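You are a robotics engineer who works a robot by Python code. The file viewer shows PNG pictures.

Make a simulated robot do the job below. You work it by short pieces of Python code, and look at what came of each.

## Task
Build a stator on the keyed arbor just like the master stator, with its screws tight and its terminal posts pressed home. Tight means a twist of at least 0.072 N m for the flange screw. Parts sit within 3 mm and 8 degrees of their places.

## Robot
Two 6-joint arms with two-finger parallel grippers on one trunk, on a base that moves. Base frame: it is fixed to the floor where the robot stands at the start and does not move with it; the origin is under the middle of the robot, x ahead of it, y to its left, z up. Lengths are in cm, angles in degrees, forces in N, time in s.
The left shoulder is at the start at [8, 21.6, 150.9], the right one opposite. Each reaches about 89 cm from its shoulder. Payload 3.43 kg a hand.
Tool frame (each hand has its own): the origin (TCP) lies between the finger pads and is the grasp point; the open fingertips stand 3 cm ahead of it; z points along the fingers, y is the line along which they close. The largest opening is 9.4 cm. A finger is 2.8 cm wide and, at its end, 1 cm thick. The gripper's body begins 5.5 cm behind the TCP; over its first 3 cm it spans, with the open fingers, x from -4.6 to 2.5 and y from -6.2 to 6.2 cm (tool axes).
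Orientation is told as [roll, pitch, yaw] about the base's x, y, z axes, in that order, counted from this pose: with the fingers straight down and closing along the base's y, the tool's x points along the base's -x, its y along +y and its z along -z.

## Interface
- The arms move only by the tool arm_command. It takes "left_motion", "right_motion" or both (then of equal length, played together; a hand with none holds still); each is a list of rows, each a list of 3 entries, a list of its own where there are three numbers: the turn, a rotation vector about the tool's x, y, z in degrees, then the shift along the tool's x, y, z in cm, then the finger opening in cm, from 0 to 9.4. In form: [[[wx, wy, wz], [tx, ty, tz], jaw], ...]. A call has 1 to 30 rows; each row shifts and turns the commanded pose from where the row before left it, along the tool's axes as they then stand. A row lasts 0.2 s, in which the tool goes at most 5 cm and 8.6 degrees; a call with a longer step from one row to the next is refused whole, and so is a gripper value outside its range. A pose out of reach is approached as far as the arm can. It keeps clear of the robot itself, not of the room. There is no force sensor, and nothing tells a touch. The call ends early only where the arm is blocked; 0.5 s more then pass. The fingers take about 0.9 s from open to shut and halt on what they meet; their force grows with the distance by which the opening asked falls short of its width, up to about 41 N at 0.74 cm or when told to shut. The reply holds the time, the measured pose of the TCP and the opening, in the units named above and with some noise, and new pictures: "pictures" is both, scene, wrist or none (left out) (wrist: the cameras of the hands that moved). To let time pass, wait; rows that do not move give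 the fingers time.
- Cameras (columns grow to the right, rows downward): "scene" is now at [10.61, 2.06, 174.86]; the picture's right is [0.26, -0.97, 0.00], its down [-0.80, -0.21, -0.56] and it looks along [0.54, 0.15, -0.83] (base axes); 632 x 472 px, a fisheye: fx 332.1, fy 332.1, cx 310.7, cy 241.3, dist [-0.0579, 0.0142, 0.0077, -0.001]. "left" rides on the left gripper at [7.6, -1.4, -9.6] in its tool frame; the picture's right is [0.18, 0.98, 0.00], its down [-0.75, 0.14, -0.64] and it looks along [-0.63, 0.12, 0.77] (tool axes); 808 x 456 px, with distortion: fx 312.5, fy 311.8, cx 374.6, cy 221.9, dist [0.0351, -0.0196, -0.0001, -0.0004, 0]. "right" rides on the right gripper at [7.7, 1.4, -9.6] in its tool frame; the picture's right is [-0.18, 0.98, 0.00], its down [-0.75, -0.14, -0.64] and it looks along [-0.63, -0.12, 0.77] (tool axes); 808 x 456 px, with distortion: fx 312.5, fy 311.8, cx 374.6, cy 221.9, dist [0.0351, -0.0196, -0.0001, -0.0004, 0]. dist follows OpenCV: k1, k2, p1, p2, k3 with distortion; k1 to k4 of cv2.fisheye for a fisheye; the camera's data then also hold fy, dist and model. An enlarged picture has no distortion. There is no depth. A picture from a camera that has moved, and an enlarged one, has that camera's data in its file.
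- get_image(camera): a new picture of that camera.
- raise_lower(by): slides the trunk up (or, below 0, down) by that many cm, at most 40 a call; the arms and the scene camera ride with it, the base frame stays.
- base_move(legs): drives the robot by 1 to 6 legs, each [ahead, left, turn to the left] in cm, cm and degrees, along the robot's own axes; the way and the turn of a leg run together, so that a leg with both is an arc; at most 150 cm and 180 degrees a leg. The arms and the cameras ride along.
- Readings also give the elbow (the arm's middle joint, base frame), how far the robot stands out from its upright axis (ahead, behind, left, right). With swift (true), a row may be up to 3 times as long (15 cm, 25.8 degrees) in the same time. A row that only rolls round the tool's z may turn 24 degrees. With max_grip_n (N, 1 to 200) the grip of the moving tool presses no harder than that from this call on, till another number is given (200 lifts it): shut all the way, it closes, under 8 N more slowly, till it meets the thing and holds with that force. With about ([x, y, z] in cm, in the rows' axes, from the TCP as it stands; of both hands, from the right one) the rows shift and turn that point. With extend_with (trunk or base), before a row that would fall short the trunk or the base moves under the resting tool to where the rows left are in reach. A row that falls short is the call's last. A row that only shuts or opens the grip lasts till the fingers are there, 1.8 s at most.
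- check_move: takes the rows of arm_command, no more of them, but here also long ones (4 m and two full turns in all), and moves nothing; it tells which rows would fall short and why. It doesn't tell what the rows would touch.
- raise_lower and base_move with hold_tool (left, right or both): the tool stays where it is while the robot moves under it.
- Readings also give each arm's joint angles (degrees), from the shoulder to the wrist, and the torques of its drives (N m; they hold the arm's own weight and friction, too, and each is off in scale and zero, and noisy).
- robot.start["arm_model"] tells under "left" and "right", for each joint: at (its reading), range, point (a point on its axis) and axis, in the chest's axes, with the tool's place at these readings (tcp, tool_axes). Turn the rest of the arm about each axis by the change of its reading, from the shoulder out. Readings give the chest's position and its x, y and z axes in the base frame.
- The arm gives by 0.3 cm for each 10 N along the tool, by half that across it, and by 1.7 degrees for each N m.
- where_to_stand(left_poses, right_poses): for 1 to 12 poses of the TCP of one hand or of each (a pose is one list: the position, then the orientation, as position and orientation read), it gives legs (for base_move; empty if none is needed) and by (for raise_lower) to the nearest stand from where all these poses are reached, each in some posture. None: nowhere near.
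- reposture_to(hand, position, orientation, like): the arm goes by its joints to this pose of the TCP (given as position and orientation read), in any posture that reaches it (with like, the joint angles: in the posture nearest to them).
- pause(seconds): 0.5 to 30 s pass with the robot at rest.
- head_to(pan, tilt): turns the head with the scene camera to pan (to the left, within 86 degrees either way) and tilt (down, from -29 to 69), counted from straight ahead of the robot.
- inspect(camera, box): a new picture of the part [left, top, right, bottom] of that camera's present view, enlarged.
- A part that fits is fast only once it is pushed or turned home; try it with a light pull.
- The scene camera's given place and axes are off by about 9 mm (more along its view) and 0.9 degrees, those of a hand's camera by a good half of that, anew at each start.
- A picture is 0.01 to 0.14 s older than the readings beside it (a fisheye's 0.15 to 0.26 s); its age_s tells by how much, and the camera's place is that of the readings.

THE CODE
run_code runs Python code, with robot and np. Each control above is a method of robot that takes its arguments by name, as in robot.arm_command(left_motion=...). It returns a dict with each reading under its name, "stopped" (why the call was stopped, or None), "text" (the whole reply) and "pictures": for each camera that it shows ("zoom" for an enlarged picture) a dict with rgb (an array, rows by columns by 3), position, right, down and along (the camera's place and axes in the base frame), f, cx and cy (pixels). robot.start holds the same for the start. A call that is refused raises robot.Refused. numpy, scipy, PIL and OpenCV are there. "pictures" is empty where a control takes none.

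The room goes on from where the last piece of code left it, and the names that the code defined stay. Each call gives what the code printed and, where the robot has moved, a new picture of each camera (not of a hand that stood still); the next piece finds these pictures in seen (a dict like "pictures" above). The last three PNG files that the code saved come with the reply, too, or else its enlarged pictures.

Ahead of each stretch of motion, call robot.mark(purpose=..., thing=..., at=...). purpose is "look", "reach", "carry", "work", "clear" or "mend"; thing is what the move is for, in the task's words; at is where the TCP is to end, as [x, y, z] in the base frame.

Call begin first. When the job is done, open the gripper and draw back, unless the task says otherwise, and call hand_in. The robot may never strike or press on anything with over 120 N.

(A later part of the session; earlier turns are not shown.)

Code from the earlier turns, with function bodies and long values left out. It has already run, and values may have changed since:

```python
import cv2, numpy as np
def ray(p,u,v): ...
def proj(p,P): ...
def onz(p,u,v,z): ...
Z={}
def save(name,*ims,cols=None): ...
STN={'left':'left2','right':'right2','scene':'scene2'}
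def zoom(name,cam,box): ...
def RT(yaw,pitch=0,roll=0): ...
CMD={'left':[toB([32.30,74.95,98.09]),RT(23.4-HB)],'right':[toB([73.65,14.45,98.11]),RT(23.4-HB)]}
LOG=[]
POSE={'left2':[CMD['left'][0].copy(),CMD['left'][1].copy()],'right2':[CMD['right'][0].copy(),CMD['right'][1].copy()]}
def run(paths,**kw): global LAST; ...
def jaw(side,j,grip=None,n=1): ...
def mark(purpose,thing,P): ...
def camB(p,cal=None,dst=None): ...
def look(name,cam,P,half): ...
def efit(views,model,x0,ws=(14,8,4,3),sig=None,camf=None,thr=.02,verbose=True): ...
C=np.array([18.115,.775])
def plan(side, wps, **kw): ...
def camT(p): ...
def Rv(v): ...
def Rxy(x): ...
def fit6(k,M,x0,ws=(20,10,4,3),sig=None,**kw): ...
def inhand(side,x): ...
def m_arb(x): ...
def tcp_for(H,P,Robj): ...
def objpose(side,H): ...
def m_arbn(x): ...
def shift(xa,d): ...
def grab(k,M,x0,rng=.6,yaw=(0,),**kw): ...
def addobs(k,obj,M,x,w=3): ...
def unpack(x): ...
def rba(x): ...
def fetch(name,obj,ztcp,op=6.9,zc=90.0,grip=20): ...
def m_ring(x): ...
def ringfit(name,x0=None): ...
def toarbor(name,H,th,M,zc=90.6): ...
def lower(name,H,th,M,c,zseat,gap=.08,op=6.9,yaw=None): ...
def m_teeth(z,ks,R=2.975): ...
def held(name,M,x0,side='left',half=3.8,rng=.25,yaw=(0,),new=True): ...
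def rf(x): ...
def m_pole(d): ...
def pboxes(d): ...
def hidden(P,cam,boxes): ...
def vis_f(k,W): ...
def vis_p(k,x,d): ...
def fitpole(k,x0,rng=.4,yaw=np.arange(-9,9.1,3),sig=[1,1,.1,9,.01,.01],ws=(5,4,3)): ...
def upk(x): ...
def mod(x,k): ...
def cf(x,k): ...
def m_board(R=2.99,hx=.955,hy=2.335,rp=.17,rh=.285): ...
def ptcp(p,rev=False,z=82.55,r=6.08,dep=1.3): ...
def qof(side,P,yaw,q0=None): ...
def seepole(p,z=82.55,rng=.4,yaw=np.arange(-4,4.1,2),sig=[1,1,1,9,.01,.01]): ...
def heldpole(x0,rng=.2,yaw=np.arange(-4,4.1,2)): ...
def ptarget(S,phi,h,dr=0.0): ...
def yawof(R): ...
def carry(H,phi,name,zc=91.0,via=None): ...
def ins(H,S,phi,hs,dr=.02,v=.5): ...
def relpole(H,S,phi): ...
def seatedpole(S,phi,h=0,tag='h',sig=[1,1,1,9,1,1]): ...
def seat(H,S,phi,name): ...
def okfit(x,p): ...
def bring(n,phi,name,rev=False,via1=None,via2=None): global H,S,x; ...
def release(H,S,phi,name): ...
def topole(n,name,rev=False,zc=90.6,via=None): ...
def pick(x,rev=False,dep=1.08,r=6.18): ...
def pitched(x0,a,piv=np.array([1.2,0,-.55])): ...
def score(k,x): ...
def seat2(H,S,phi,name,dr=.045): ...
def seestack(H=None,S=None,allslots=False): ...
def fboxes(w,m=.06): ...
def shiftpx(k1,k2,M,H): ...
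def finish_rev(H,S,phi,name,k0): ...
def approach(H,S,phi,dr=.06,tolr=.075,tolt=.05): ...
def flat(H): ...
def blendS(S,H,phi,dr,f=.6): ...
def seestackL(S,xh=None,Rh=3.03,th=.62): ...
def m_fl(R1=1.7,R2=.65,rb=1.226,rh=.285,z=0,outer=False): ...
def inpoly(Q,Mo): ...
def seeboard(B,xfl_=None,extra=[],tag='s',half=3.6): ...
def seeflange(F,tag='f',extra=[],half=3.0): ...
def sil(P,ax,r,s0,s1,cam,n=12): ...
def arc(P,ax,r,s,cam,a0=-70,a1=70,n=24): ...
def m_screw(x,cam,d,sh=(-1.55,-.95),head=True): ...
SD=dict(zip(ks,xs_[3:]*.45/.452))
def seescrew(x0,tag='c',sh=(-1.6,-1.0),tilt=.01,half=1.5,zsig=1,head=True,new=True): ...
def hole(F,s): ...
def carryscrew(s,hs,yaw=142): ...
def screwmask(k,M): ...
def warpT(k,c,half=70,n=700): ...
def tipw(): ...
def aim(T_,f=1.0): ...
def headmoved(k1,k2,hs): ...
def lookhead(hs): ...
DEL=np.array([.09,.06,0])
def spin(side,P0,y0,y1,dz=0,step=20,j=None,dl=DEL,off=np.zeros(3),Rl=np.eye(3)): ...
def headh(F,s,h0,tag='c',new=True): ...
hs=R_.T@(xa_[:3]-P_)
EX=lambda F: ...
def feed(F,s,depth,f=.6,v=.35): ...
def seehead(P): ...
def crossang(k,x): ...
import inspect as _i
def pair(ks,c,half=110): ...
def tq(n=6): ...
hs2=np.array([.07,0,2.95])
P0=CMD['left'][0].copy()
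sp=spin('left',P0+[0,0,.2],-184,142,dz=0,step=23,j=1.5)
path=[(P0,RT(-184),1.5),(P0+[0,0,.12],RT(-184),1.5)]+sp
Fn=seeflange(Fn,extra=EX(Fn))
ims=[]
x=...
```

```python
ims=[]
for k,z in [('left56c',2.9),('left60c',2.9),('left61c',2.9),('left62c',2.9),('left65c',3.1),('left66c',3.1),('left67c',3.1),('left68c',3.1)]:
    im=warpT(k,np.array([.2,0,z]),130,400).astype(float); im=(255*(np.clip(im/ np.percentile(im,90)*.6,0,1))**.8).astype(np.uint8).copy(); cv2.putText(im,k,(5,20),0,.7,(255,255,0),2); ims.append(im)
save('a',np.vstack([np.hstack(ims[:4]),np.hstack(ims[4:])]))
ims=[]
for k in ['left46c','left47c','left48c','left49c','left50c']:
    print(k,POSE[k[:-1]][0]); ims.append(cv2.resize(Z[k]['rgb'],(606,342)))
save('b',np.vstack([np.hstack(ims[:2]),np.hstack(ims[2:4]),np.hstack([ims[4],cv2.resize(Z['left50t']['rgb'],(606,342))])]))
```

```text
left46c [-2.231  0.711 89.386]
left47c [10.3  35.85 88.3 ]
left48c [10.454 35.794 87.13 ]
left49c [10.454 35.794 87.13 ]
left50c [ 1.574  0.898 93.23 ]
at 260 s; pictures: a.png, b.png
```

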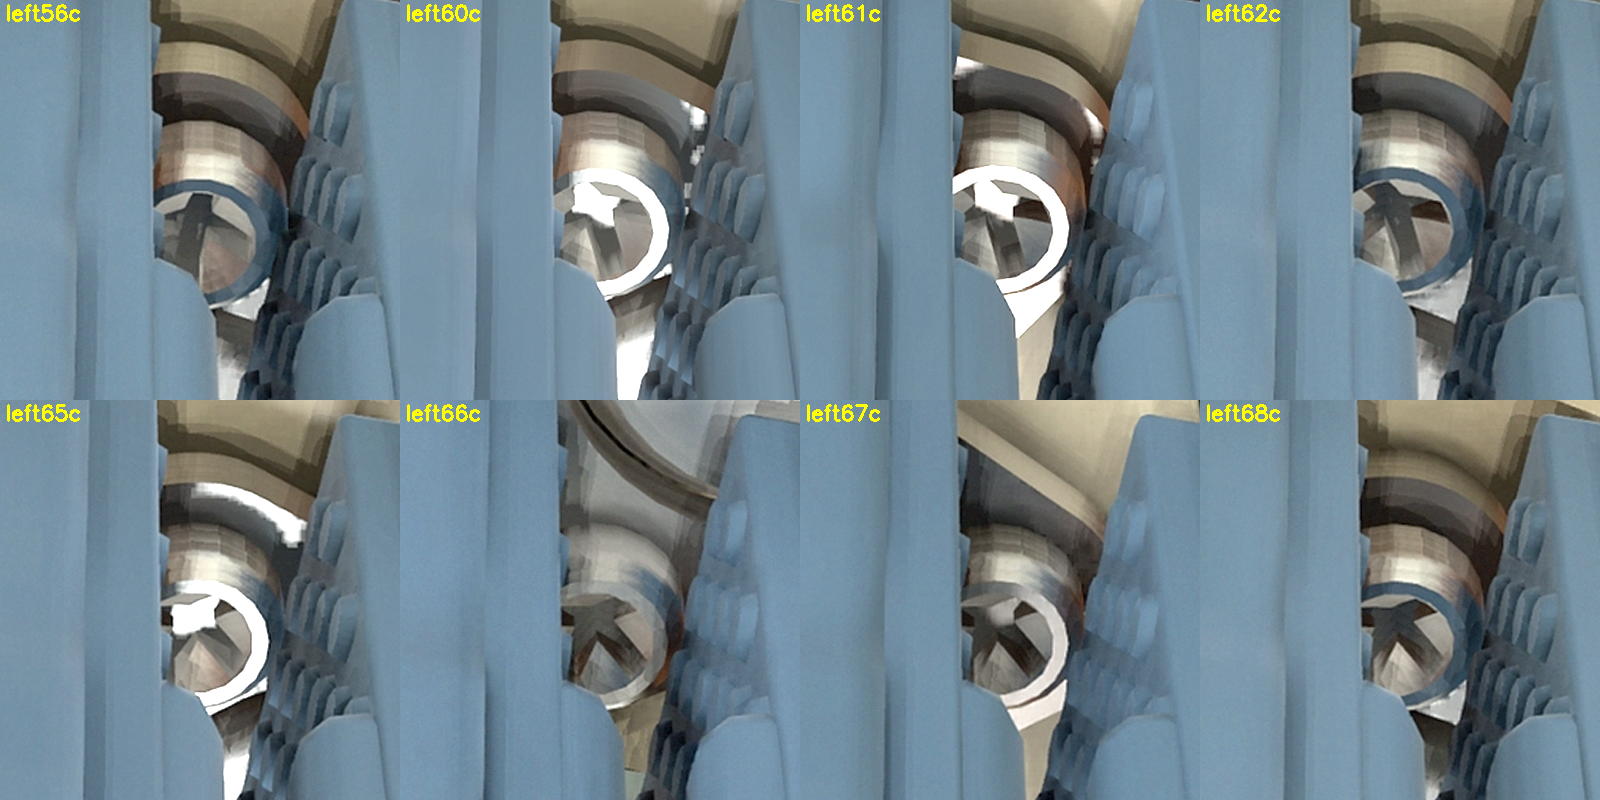

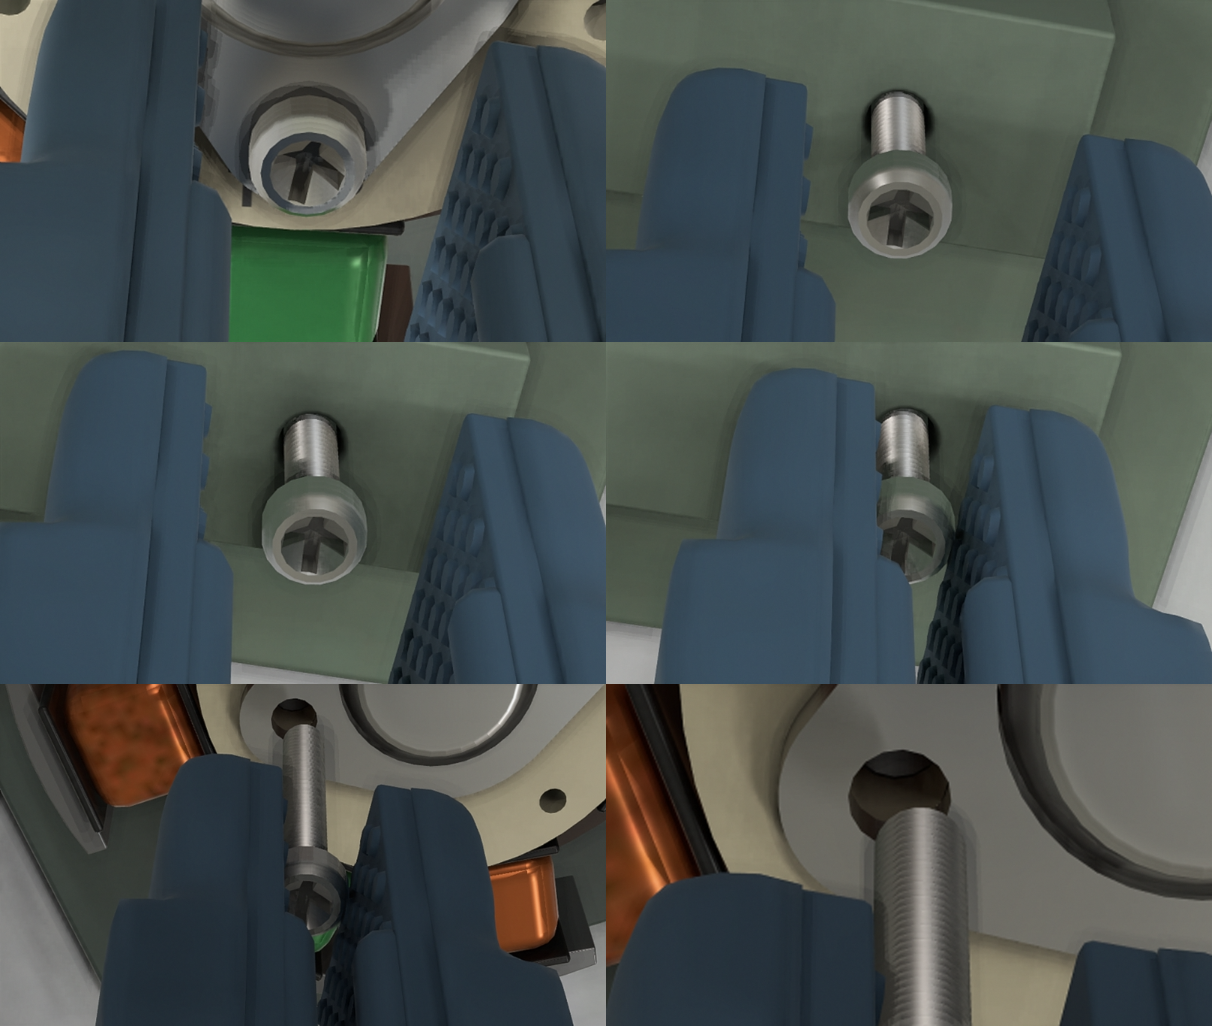

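```python
R=CMD['left'][1]; h=np.array([-0.039,-0.09,0])
P0=CMD['left'][0]+R@((h-[.065,0,0])*.8)+[0,0,-.22]
mark('work','flange screw',P0)
run({'left':[(P0+[0,0,.08],R,1.5),(P0,R,1.4),(P0,R,1.4)]})
Fn=seeflange(Fn,extra=EX(Fn))
x=headh(Fn,1,0.45); print('head',x, CMD['left'][1].T@(x[:3]-CMD['left'][0]),'flange in tool z',CMD['left'][0][2]-Fn[2])
jaw('left',0,grip=9)
ka=lookhead(hs); kaw=STN['left']+'w'; look(kaw,'left',Fn[:3]-[0,0,1],7)
P1=P0+[0,0,.4]
run({'left':[(P0+[0,0,.1],R,0),(P0+[0,0,.25],R,0),(P1,R,0),(P1,R,0),(P1,R,0)]})
kb=lookhead(hs); kbw=STN['left']+'w'; zoom(kbw,'left',Z[kaw]['box'])
a=tq(2)
save('a',pair([ka,kb],hs2+[0,0,.1],130)); save('b',np.vstack([Z[kaw]['rgb'],Z[kbw]['rgb']]))
```

```text
left left70 t 261.1 cmd [ 1.42  0.78 89.37] err [0.09 0.06 0.06] [0.1 0.2 0.3] w 1.41 q [-19.4, 3.2, 0.0, 95.2, -0.1, -98.5, 162.0] tq [-0.19, 9.15, -0.4, 5.39, 0.03, 0.02, 0.12] chest 144.73  
fit [-0.364  0.677 85.846 -0.25  -0.532 -0.391] n 55 of 63 med 0.23 inl 0.85
fit [ 1.525  0.652 86.368 -0.    -0.   ] n 108 of 108 med 0.22 inl 0.99
head top over flange: free [ 0.026 -0.017  0.522] on the axis [-0.002 -0.004  0.47 ]
head [ 1.525  0.652 86.368 -0.    -0.   ] [0.164 0.035 2.999] flange in tool z 3.5205681035992313
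left left71 t 263.4 cmd [ 1.42  0.78 89.37] err [0.08 0.02 0.09] [0.2 0.2 0.3] w 0.81 q [-19.5, 3.3, 0.0, 95.2, 0.0, -98.6, 162.1] tq [-0.81, 8.92, -0.02, 6.63, -0.06, 0.02, 0.13] chest 144.73  
left left72 t 265.0 cmd [ 1.42  0.78 89.77] err [0.08 0.02 0.  ] [0.2 0.2 0.3] w 0.0 q [-19.5, 3.4, 0.0, 95.7, 0.0, -99.3, 162.0] tq [0.36, 8.99, -0.12, 6.54, 0.08, 0.01, 0.09] chest 144.73  
tq mean [-0.17   8.47  -0.3    6.565  0.02  -0.035  0.095] J7 [0.07 0.12]
at 266 s; pictures: scene, left, c.png, a.png, b.png
```

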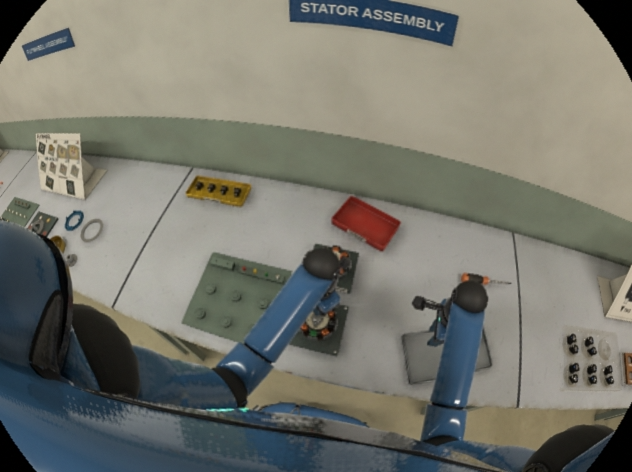

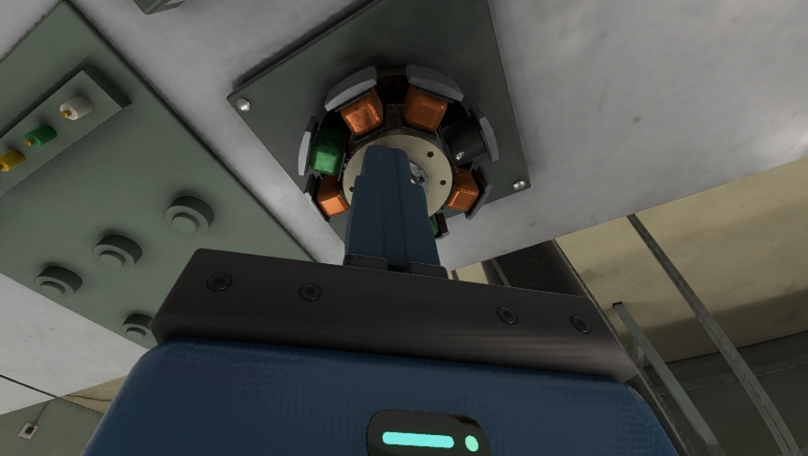

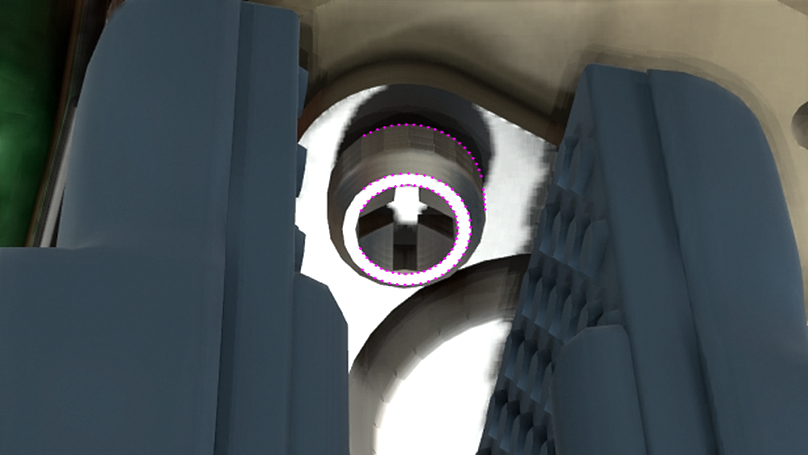

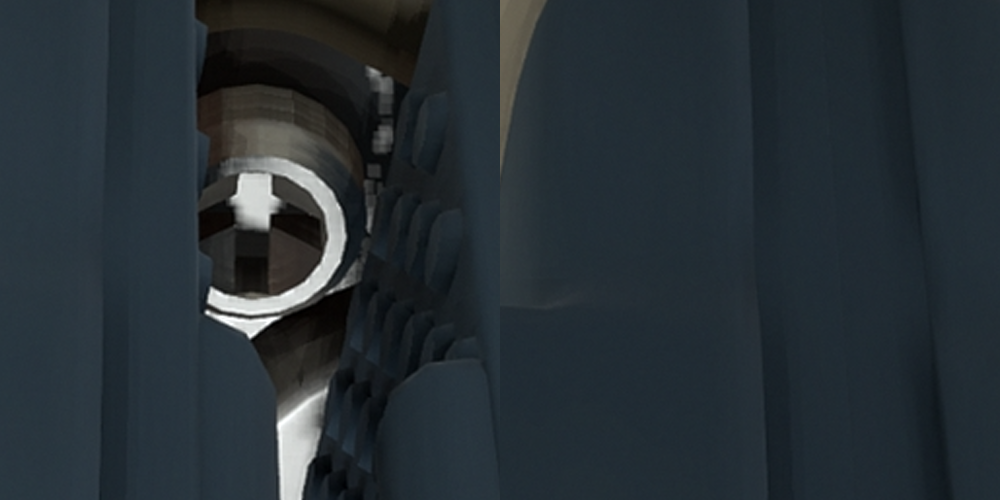

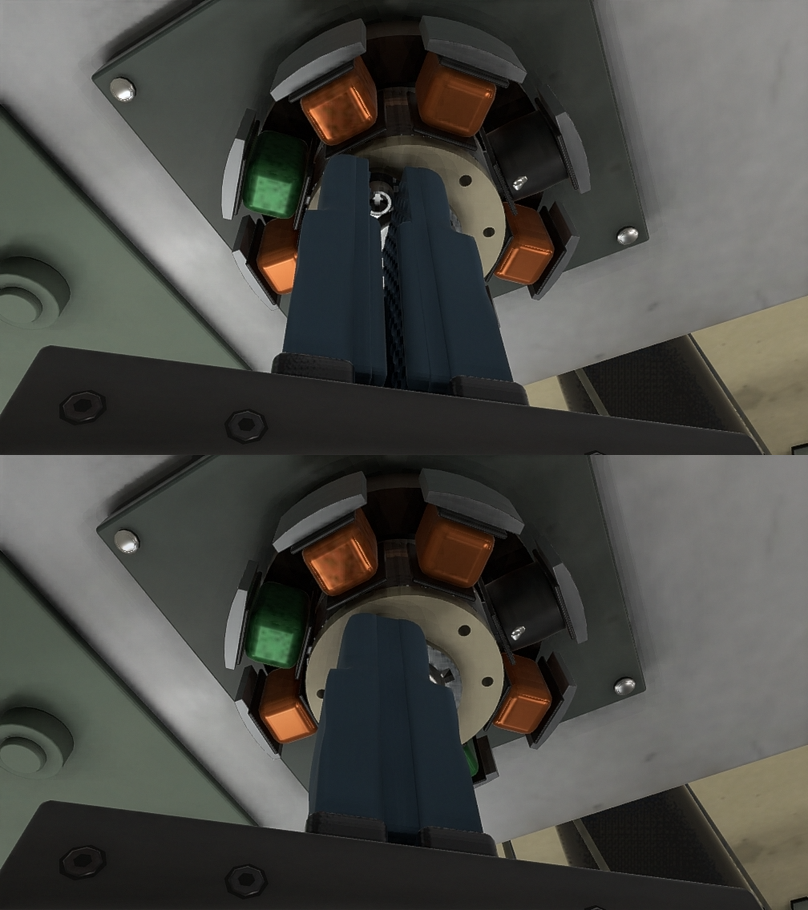

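```python
jaw('left',1.9)
Fn=seeflange(Fn,extra=EX(Fn))
x=headh(Fn,1,0.45); print('head',x, CMD['left'][1].T@(x[:3]-CMD['left'][0]),'flange in tool z',CMD['left'][0][2]-Fn[2])
def headview(k,Q0,half=130,n=520):
    st=k[:-1]; P_,R_=POSE[st]; q=camB(Z[k])
    x0=np.r_[Q0,0,0]; M=m_screw(x0,q['position'],SD,None,True).copy(); M[:,:3]-=x0[:3]; g=grab(k,M,np.r_[x0[:3],0],rng=.3); x0[:2]=g[:2]
    x=efit([k],lambda x,k:m_screw(x,q['position'],SD,None,True),x0,ws=(5,3,2.5),sig=[1,1,.3,.01,.01])
    h=R_.T@(x[:3]-[0,0,.16]-P_); d=np.linalg.norm(x[:3]-q['position'])
    im=warpT(k,h,half*14.8/d,n).copy(); cv2.putText(im,k,(5,20),0,.7,(255,255,0),2); return im
save('a',np.hstack([headview('left63c',[1.512,.648,86.36]),headview('left70c',[1.525,.652,86.37]),headview(STN['left']+'c',x[:3])]))
```

```text
left left73 t 266.8 cmd [ 1.42  0.78 89.77] err [-0.1  -0.17 -0.14] [0.2 0.2 0.3] w 1.87 q [-19.5, 3.2, 0.0, 95.8, 0.0, -99.2, 162.1] tq [-0.16, 8.9, -0.62, 6.88, 0.03, -0.1, 0.03] chest 144.73  
fit [-0.271  0.722 85.951  0.075 -0.582 -0.473] n 95 of 113 med 0.15 inl 0.96
fit [ 1.606  0.705 86.458 -0.    -0.   ] n 135 of 140 med 0.21 inl 0.99
head top over flange: free [ 0.014 -0.02   0.507] on the axis [-0.005 -0.011  0.471]
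head [ 1.606  0.705 86.458 -0.    -0.   ] [ 0.196 -0.056  3.309] flange in tool z 3.8157581535504193
fit [ 1.512  0.648 86.361 -0.    -0.   ] n 135 of 140 med 0.21 inl 0.99
fit [ 1.528  0.65  86.374 -0.    -0.   ] n 140 of 140 med 0.2 inl 0.98
fit [ 1.606  0.705 86.459 -0.    -0.   ] n 135 of 140 med 0.21 inl 0.99
at 267 s; pictures: scene, left, f.png, c.png, a.png
```

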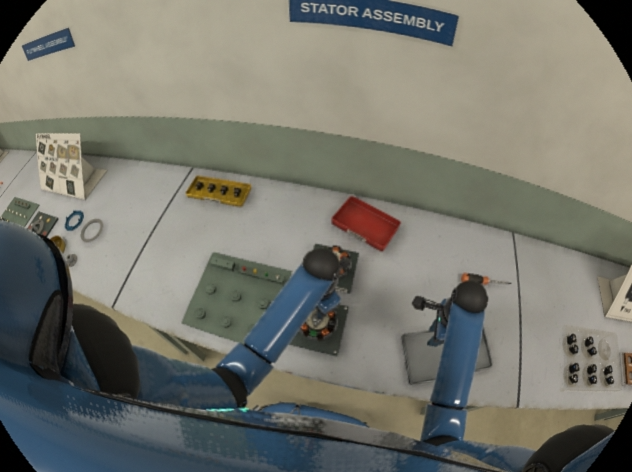

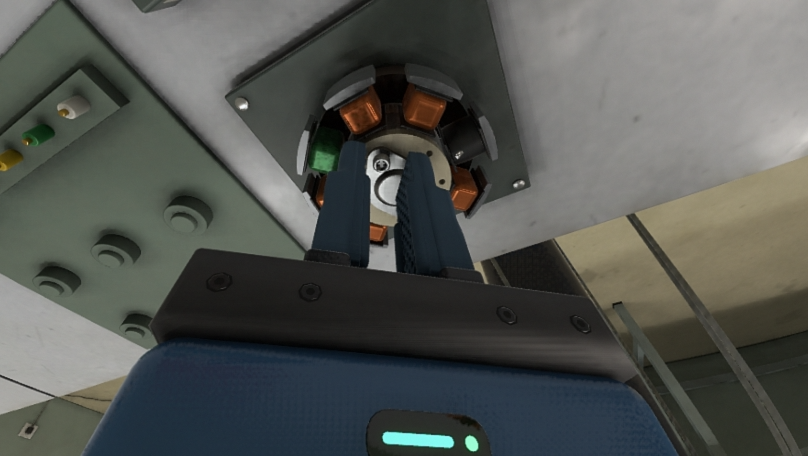

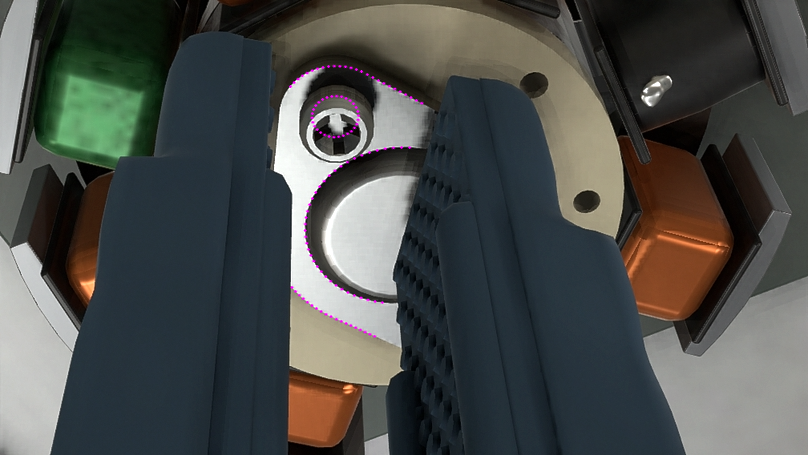

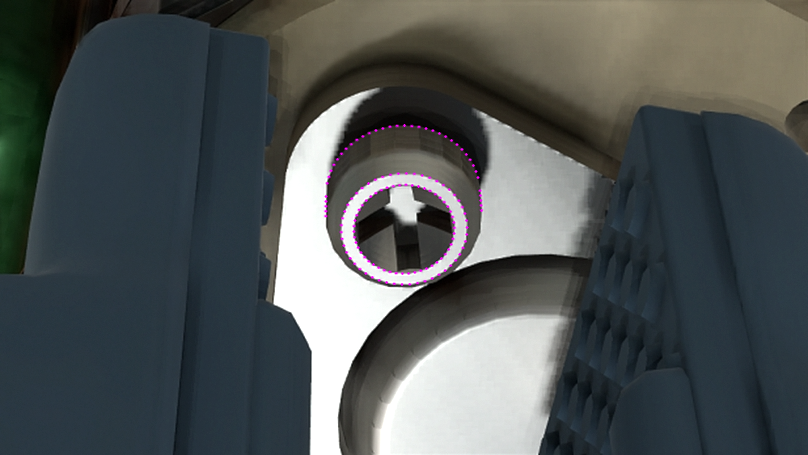

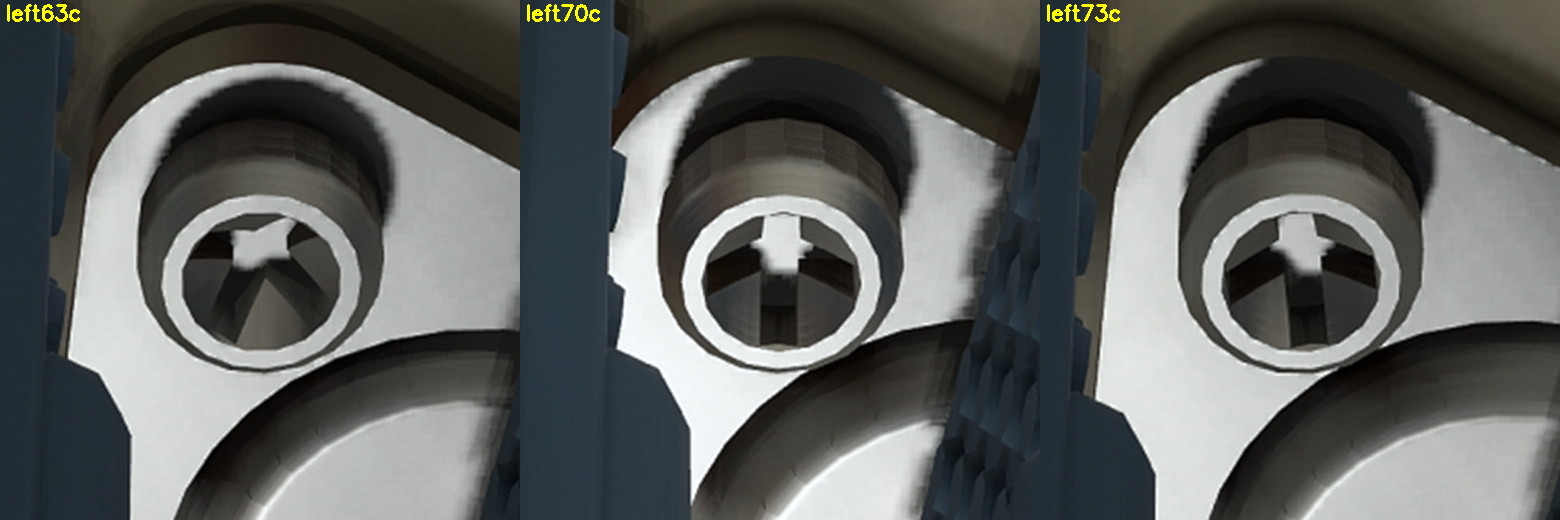

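```python
ks=['left58f','left63f','left69f','left73f']
save('a',np.vstack([np.hstack([Z[k]['rgb'] for k in ks[:2]]),np.hstack([Z[k]['rgb'] for k in ks[2:]])]))
```

```text
at 267 s; pictures: a.png
```

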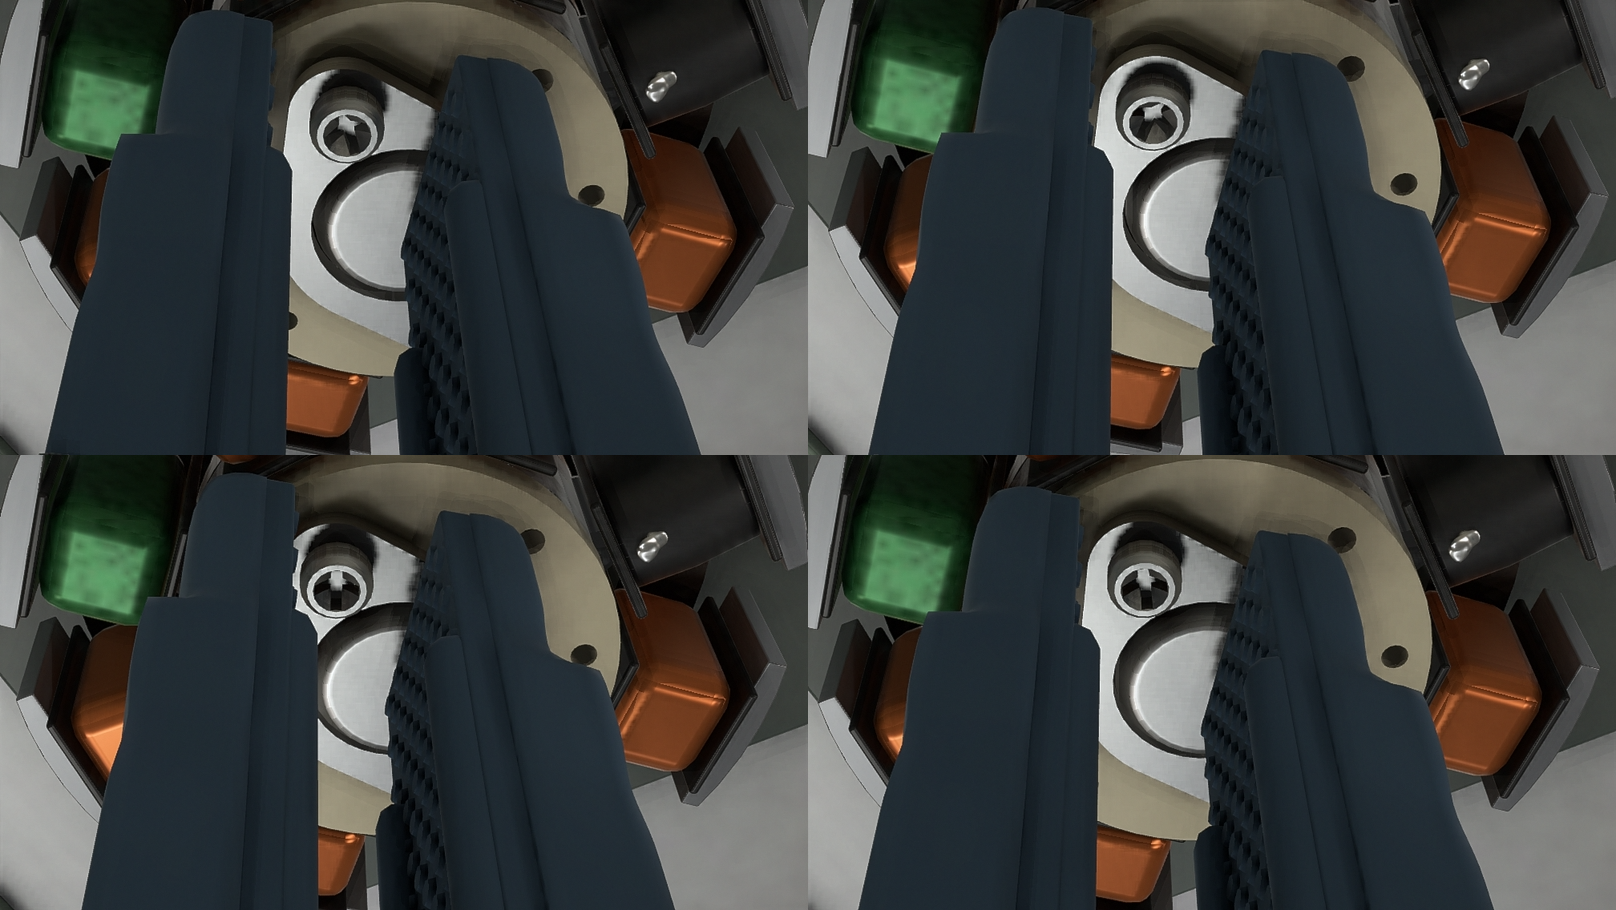

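```python
def canon(k,Fk,half=3.2,n=1000):
    "the picture as the camera of left63 would see it, flange plane kept in place"
    q0=camB(Z['left63f']); q=camB(Z[k]); F0=np.array([-0.411,0.672,85.84])
    U,V=np.meshgrid(np.arange(0,808,.5),np.arange(0,455,.5)); P=onz(q0,np.c_[U.ravel(),V.ravel()],F0[2])
    uv=proj(q,P-F0+np.array(Fk)).astype(np.float32).reshape(U.shape+(2,))
    return cv2.remap(np.ascontiguousarray(Z[k]['rgb']),uv[...,0],uv[...,1],cv2.INTER_CUBIC)
FK={'left58f':[-0.48,0.754,85.929],'left63f':[-0.411,0.672,85.84],'left64f':[-0.397,0.682,85.951],'left69f':[-0.434,0.788,85.808],'left70f':[-0.364,0.677,85.846],'left73f':[-0.271,0.722,85.951]}
C={k:canon(k,v) for k,v in FK.items()}
pat={'head':(345,128,30,24),'bore_top':(395,143,22,12),'bore_left':(322,205,10,25),'arb_left':(343,215,12,30),'arb_low':(370,275,22,18),'flange_low':(355,315,35,18),'holeA':(595,184,16,16),'holeB':(548,68,10,16),'board_low':(365,366,30,10),'board_r':(620,120,14,30),'black':(645,130,20,30),'shoe':(750,250,30,50),'green':(75,140,40,25),'fixt':(750,305,30,22),'ear_r':(408,76,14,14)}
def grad(im):
    g=cv2.GaussianBlur(np.log(cv2.cvtColor(im,cv2.COLOR_RGB2GRAY).astype(np.float32)+15),(0,0),1.5); return np.hypot(cv2.Sobel(g,cv2.CV_32F,1,0),cv2.Sobel(g,cv2.CV_32F,0,1))
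G={k:grad(v) for k,v in C.items()}
for n,(x_,y_,w,h) in pat.items():
    t=G['left63f'][2*(y_-h):2*(y_+h),2*(x_-w):2*(x_+w)]; o=[]
    for k in FK:
        s=G[k][2*(y_-h)-16:2*(y_+h)+16,2*(x_-w)-16:2*(x_+w)+16]; r=cv2.matchTemplate(s,t,cv2.TM_CCOEFF_NORMED); r=cv2.resize(r,None,fx=4,fy=4,interpolation=cv2.INTER_CUBIC); _,mx,_,l=cv2.minMaxLoc(r)
        o.append('(%5.1f %5.1f %.1f)'%((l[0]+.5)/4-16.5,(l[1]+.5)/4-16.5,mx))
    print('%10s'%n,*o)
print('px per cm',2*Z['left63f']['f']/15.9)
im=np.dstack([cv2.cvtColor(C['left63f'],cv2.COLOR_RGB2GRAY),cv2.cvtColor(C['left73f'],cv2.COLOR_RGB2GRAY),cv2.cvtColor(C['left73f'],cv2.COLOR_RGB2GRAY)]); save('a',(255*(im/255.)**.6).astype(np.uint8))
```

```text
Traceback (most recent call last):
  File "code128", line 8, in <module>
    C={k:canon(k,v) for k,v in FK.items()}
         ~~~~~^^^^^
  File "code128", line 4, in canon
    U,V=np.meshgrid(np.arange(0,808,.5),np.arange(0,455,.5)); P=onz(q0,np.c_[U.ravel(),V.ravel()],F0[2])
                                                                ~~~^^^^^^^^^^^^^^^^^^^^^^^^^^^^^^^^^^^^^
TypeError: onz() missing 1 required positional argument: 'z'
at 267 s; pictures: none, as the robot has not moved
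```

```python
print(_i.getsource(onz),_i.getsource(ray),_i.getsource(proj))
def canon(k,Fk):
    q0=camB(Z['left63f']); q=camB(Z[k]); F0=np.array([-0.411,0.672,85.84])
    U,V=np.meshgrid(np.arange(0,808,.5),np.arange(0,455,.5))
    d=((U.ravel()-q0['cx'])/q0['f'])[:,None]*q0['right']+((V.ravel()-q0['cy'])/q0['f'])[:,None]*q0['down']+q0['along']
    P=q0['position']+d*((F0[2]-q0['position'][2])/d[:,2])[:,None]
    uv=proj(q,P-F0+np.array(Fk)).astype(np.float32).reshape(U.shape+(2,))
    return cv2.remap(np.ascontiguousarray(Z[k]['rgb']),uv[...,0],uv[...,1],cv2.INTER_CUBIC)
C={k:canon(k,v) for k,v in FK.items()}
pat={'head':(345,128,30,24),'bore_top':(395,143,22,12),'bore_left':(322,205,10,25),'arb_left':(343,215,12,30),'arb_low':(370,275,22,18),'flange_low':(355,315,35,18),'holeA':(595,184,16,16),'holeB':(548,68,10,16),'board_low':(365,366,30,10),'board_r':(620,120,14,30),'black':(645,130,20,30),'shoe':(750,250,30,50),'green':(75,140,40,25),'fixt':(750,305,30,22),'ear_r':(408,76,14,14)}
def grad(im):
    g=cv2.GaussianBlur(np.log(cv2.cvtColor(im,cv2.COLOR_RGB2GRAY).astype(np.float32)+15),(0,0),1.5); return np.hypot(cv2.Sobel(g,cv2.CV_32F,1,0),cv2.Sobel(g,cv2.CV_32F,0,1))
G={k:grad(v) for k,v in C.items()}
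for n,(x_,y_,w,h) in pat.items():
    t=G['left63f'][2*(y_-h):2*(y_+h),2*(x_-w):2*(x_+w)]; o=[]
    for k in FK:
        s=G[k][2*(y_-h)-16:2*(y_+h)+16,2*(x_-w)-16:2*(x_+w)+16]; r=cv2.matchTemplate(s,t,cv2.TM_CCOEFF_NORMED); r=cv2.resize(r,None,fx=4,fy=4,interpolation=cv2.INTER_CUBIC); _,mx,_,l=cv2.minMaxLoc(r)
        o.append('(%5.1f %5.1f %.1f)'%((l[0]+.5)/4-16.5,(l[1]+.5)/4-16.5,mx))
    print('%10s'%n,*o)
print('px per cm',2*Z['left63f']['f']/15.9)
im=np.dstack([cv2.cvtColor(C['left63f'],cv2.COLOR_RGB2GRAY),cv2.cvtColor(C['left73f'],cv2.COLOR_RGB2GRAY),cv2.cvtColor(C['left73f'],cv2.COLOR_RGB2GRAY)]); save('a',(255*(im/255.)**.6).astype(np.uint8))
```

```text
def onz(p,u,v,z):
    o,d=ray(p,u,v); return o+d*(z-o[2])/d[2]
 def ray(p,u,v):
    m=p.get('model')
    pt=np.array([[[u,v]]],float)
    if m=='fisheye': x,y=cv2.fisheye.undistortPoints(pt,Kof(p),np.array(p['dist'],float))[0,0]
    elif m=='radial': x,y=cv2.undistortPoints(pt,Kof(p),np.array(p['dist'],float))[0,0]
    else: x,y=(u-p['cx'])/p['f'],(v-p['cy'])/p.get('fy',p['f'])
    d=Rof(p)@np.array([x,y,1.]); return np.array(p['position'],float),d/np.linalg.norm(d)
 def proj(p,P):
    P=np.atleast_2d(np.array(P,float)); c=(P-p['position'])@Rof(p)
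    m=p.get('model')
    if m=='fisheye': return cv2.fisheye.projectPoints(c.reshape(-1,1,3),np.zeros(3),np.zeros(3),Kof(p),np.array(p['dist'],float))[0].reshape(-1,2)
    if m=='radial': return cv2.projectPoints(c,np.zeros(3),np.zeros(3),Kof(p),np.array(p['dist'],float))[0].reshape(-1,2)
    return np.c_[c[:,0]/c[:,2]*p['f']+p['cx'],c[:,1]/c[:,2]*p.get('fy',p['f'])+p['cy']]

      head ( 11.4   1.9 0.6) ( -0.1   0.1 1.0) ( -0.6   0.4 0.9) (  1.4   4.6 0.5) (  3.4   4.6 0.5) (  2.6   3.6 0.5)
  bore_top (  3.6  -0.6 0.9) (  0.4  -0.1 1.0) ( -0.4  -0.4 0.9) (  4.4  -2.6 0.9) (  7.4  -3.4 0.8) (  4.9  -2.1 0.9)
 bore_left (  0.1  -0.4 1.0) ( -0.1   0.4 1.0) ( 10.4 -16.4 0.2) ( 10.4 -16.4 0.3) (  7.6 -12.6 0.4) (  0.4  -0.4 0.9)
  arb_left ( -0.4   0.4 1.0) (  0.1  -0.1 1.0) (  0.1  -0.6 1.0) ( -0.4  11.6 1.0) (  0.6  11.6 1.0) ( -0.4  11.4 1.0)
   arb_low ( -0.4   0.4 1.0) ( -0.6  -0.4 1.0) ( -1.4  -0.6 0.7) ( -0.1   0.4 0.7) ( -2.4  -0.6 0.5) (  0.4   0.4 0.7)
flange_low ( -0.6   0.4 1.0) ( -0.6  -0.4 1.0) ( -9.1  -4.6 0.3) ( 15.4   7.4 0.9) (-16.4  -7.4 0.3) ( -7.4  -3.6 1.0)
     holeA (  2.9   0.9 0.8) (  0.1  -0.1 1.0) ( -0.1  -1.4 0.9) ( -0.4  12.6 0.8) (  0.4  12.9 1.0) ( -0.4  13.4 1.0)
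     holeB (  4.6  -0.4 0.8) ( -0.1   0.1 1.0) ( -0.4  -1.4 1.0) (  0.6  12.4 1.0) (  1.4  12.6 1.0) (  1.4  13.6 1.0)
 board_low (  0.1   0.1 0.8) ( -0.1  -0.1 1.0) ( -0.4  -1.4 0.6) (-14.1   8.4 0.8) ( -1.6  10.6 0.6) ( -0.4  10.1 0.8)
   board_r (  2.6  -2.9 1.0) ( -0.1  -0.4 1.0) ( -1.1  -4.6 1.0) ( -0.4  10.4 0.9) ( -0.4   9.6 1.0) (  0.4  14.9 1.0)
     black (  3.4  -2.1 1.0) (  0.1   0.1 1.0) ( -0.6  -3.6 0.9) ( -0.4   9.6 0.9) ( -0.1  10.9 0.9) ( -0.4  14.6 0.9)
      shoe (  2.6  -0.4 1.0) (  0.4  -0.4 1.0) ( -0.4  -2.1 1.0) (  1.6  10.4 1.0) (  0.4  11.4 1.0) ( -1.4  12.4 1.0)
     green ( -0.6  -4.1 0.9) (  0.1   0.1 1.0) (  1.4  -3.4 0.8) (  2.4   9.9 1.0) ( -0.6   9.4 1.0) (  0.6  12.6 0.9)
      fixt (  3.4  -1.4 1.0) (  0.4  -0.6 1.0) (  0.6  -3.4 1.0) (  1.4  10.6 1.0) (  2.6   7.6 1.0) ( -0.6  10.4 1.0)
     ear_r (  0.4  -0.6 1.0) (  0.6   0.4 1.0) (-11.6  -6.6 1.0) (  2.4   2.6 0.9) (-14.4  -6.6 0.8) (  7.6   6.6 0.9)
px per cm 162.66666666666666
at 267 s; pictures: a.png
```

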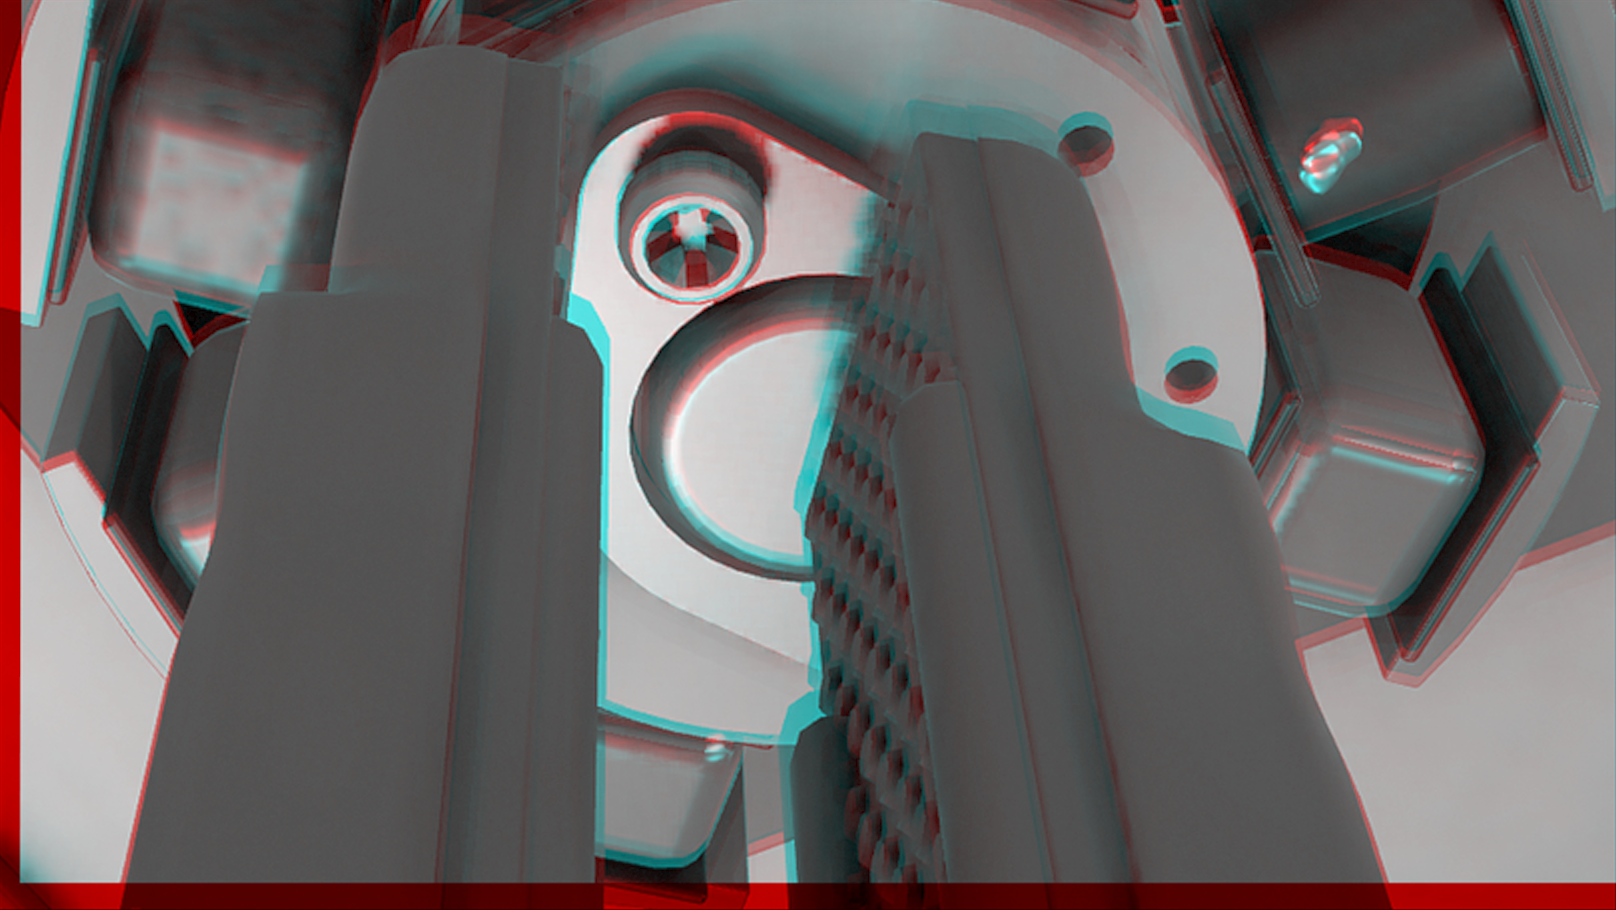

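```python
R=CMD['left'][1]
P0=CMD['left'][0]+R@np.array([.115,-.015,0])+[0,0,-.38]
mark('work','flange screw',P0)
run({'left':[(P0+[0,0,.2],R,1.7),(P0+[0,0,.06],R,1.5),(P0,R,1.4),(P0,R,1.4)]})
def both(s,h0):
    global Fn
    Fn=seeflange(Fn,extra=EX(Fn) if s>0 else [(np.r_[hole(Fn,1)[:2]-.45,Fn[2]-1],np.r_[hole(Fn,1)[:2]+.45,Fn[2]+.5]),(np.r_[hole(Fn,-1)[:2]-.45,Fn[2]-1],np.r_[hole(Fn,-1)[:2]+.45,Fn[2]+h0])])
    x=headh(Fn,s,h0); h=CMD['left'][1].T@(x[:3]-CMD['left'][0]); print('head',x[:3],'in tool',h,'flange in tool z',round(CMD['left'][0][2]-Fn[2],3)); return x,h
x,h=both(1,.48)
```

```text
left left74 t 268.4 cmd [ 1.52  0.72 89.39] err [ 0.1  -0.07  0.05] [0.2 0.2 0.3] w 1.87 q [-19.6, 3.6, 0.0, 94.7, 0.0, -98.5, 162.1] tq [-0.23, 9.59, -0.27, 5.92, 0.09, -0.02, 0.01] chest 144.73  
fit [-0.426  0.775 85.867 -0.433 -0.395 -0.526] n 97 of 108 med 0.21 inl 0.84
fit [ 1.486  0.739 86.428 -0.    -0.   ] n 134 of 140 med 0.19 inl 1.0
head top over flange: free [ 0.049 -0.022  0.561] on the axis [0.    0.    0.472]
head [ 1.486  0.739 86.428] in tool [-0.034  0.006  2.958] flange in tool z 3.519
at 268 s; pictures: scene, left, f.png, c.png
```

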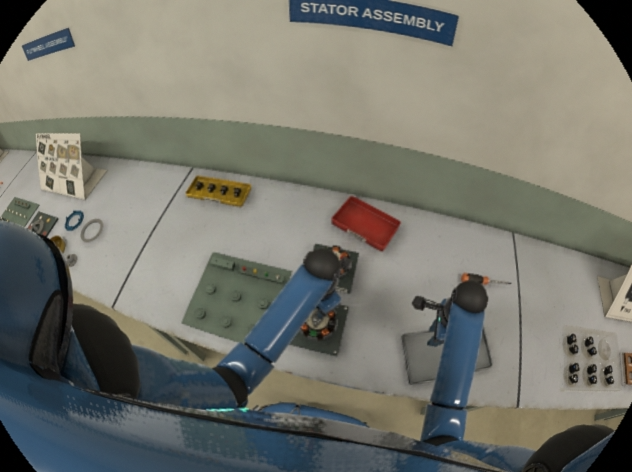

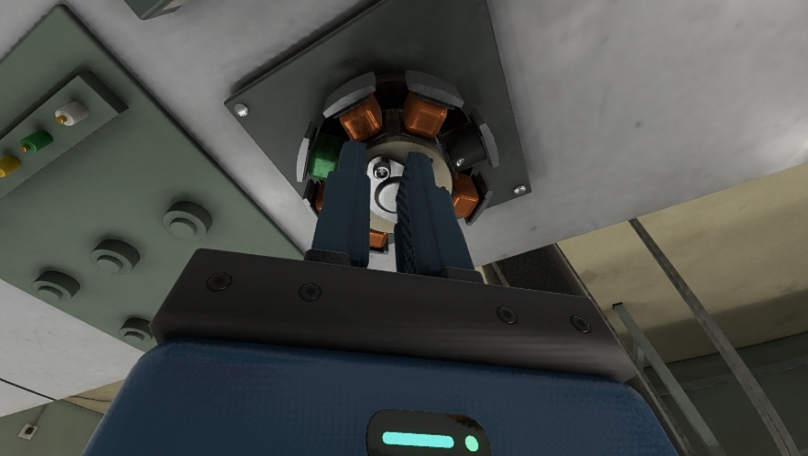

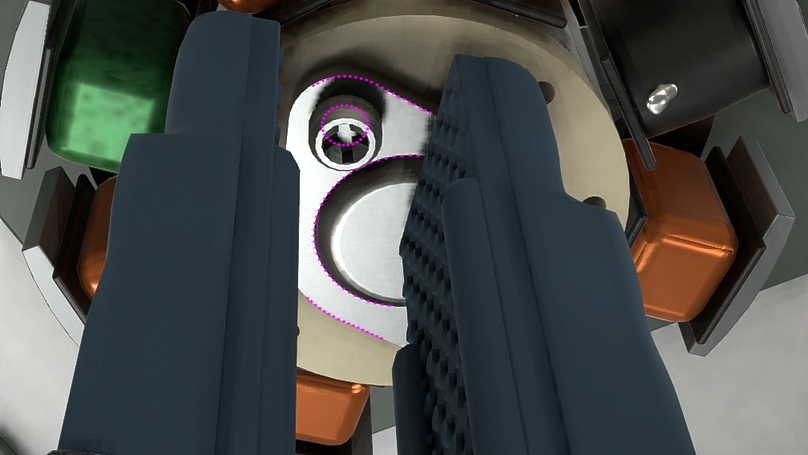

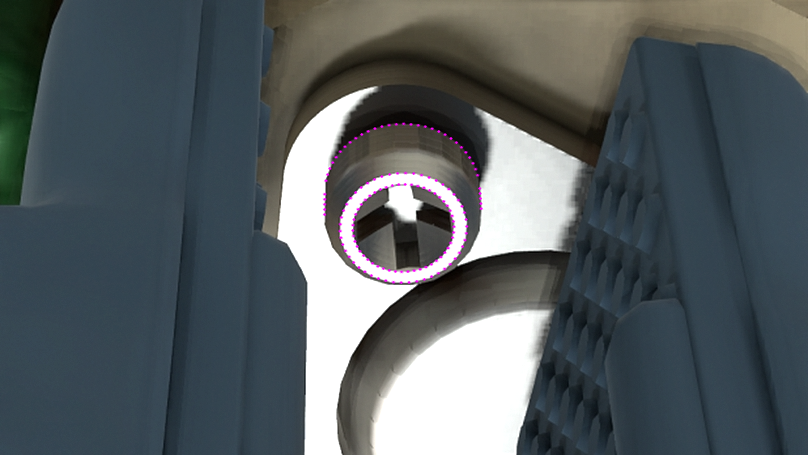

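```python
jaw('left',0,grip=12)
k1=lookhead(hs)
P0=CMD['left'][0].copy(); mark('work','flange screw',P0)
dl=DEL+np.array([h[0],-.006,0])
run({'left':spin('left',P0,142,-184,dz=-0.02,step=20,dl=dl)})
k2=lookhead(hs)
def pairg(ks,c=np.array([.1,0,3.1]),half=130):
    o=[]
    for k in ks:
        im=warpT(k,c,half,500).astype(float); im=(255*(np.clip(im/np.percentile(im,90)*.6,0,1))**.8).astype(np.uint8).copy(); cv2.putText(im,k,(5,20),0,.7,(255,255,0),2); o.append(im)
    return np.hstack(o)
save('a',pairg([k1,k2])); a=tq(3)
```

```text
left left75 t 269.1 cmd [ 1.52  0.72 89.39] err [ 0.07 -0.1   0.07] [0.1 0.3 0.3] w 0.77 q [-19.6, 3.6, 0.0, 94.7, 0.0, -98.6, 162.2] tq [0.44, 9.54, -0.25, 6.27, 0.04, 0.13, 0.03] chest 144.73  
left left76 t 273.1 cmd [ 1.53  0.68 89.37] err [ 0.06 -0.    0.07] [ 0.2  0.1 -0.1] w 0.77 q [-19.6, 3.4, 0.0, 94.9, -0.2, -98.3, -164.1] tq [0.15, 9.03, -0.13, 6.48, -0.01, -0.05, 0.11] chest 144.73  
tq mean [-0.2    8.9   -0.343  6.193  0.053  0.04   0.097] J7 [0.12 0.1  0.07]
at 275 s; pictures: scene, left, a.png
```

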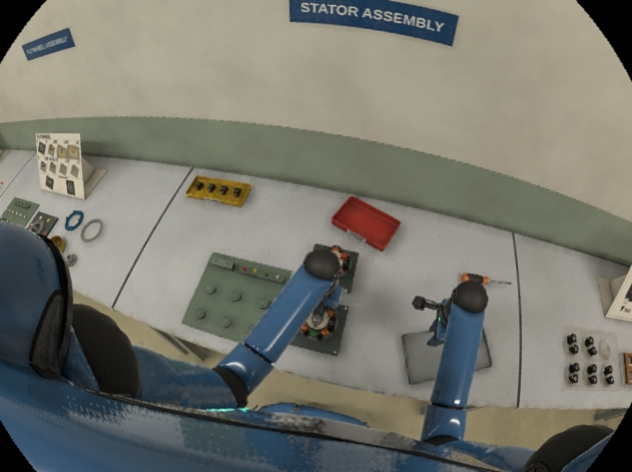

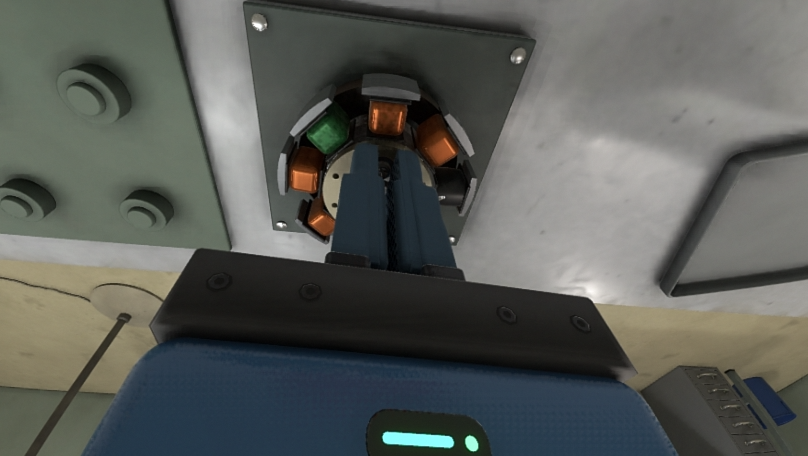

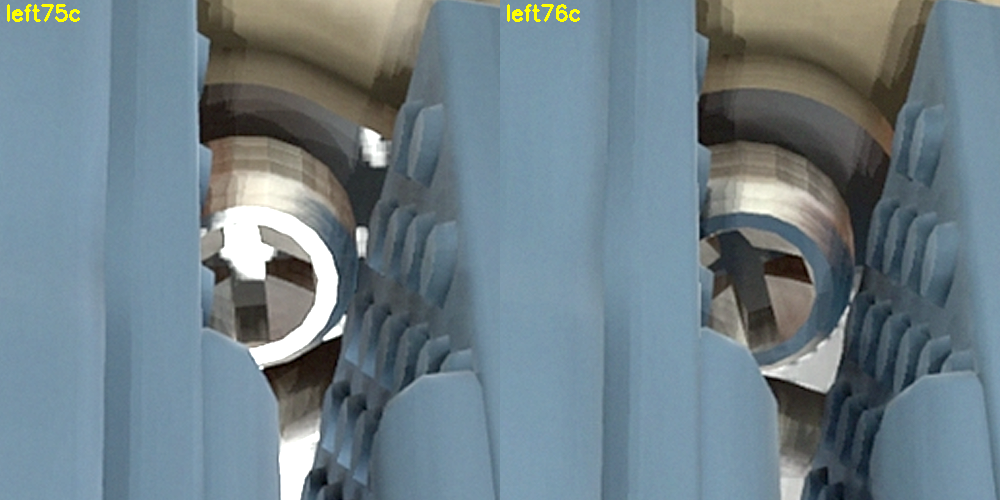

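```python
P0=CMD['left'][0].copy()
mark('work','flange screw',P0)
run({'left':[(P0,RT(-184),1.9),(P0+[0,0,.12],RT(-184),1.9)]+spin('left',P0+[0,0,.22],-184,41,dz=0,step=23,j=1.9,dl=dl)},max_grip_n=200)
x,h=both(1,.42)
k=STN['left']+'w'; look(k,'left',Fn[:3],3.2); save('a',Z[k]['rgb'])
```

```text
left left77 t 278.0 cmd [ 1.6   0.81 89.59] err [-0.05  0.11 -0.12] [0.  0.  0.1] w 1.85 q [-19.3, 3.5, 0.0, 95.1, -0.1, -98.7, 60.8] tq [-0.02, 8.99, -1.07, 5.91, 0.03, 0.07, 0.11] chest 144.73  
fit [-0.245  0.684 85.921 -0.046 -0.412 -0.207] n 206 of 239 med 0.18 inl 0.93
fit [ 1.637  0.723 86.363  0.    -0.   ] n 115 of 131 med 0.26 inl 0.97
head top over flange: free [0.019 0.04  0.441] on the axis [-0.007  0.005  0.516]
head [ 1.637  0.723 86.363] in tool [ 0.028 -0.087  3.224] flange in tool z 3.665
at 278 s; pictures: scene, left, f.png, c.png, a.png
```

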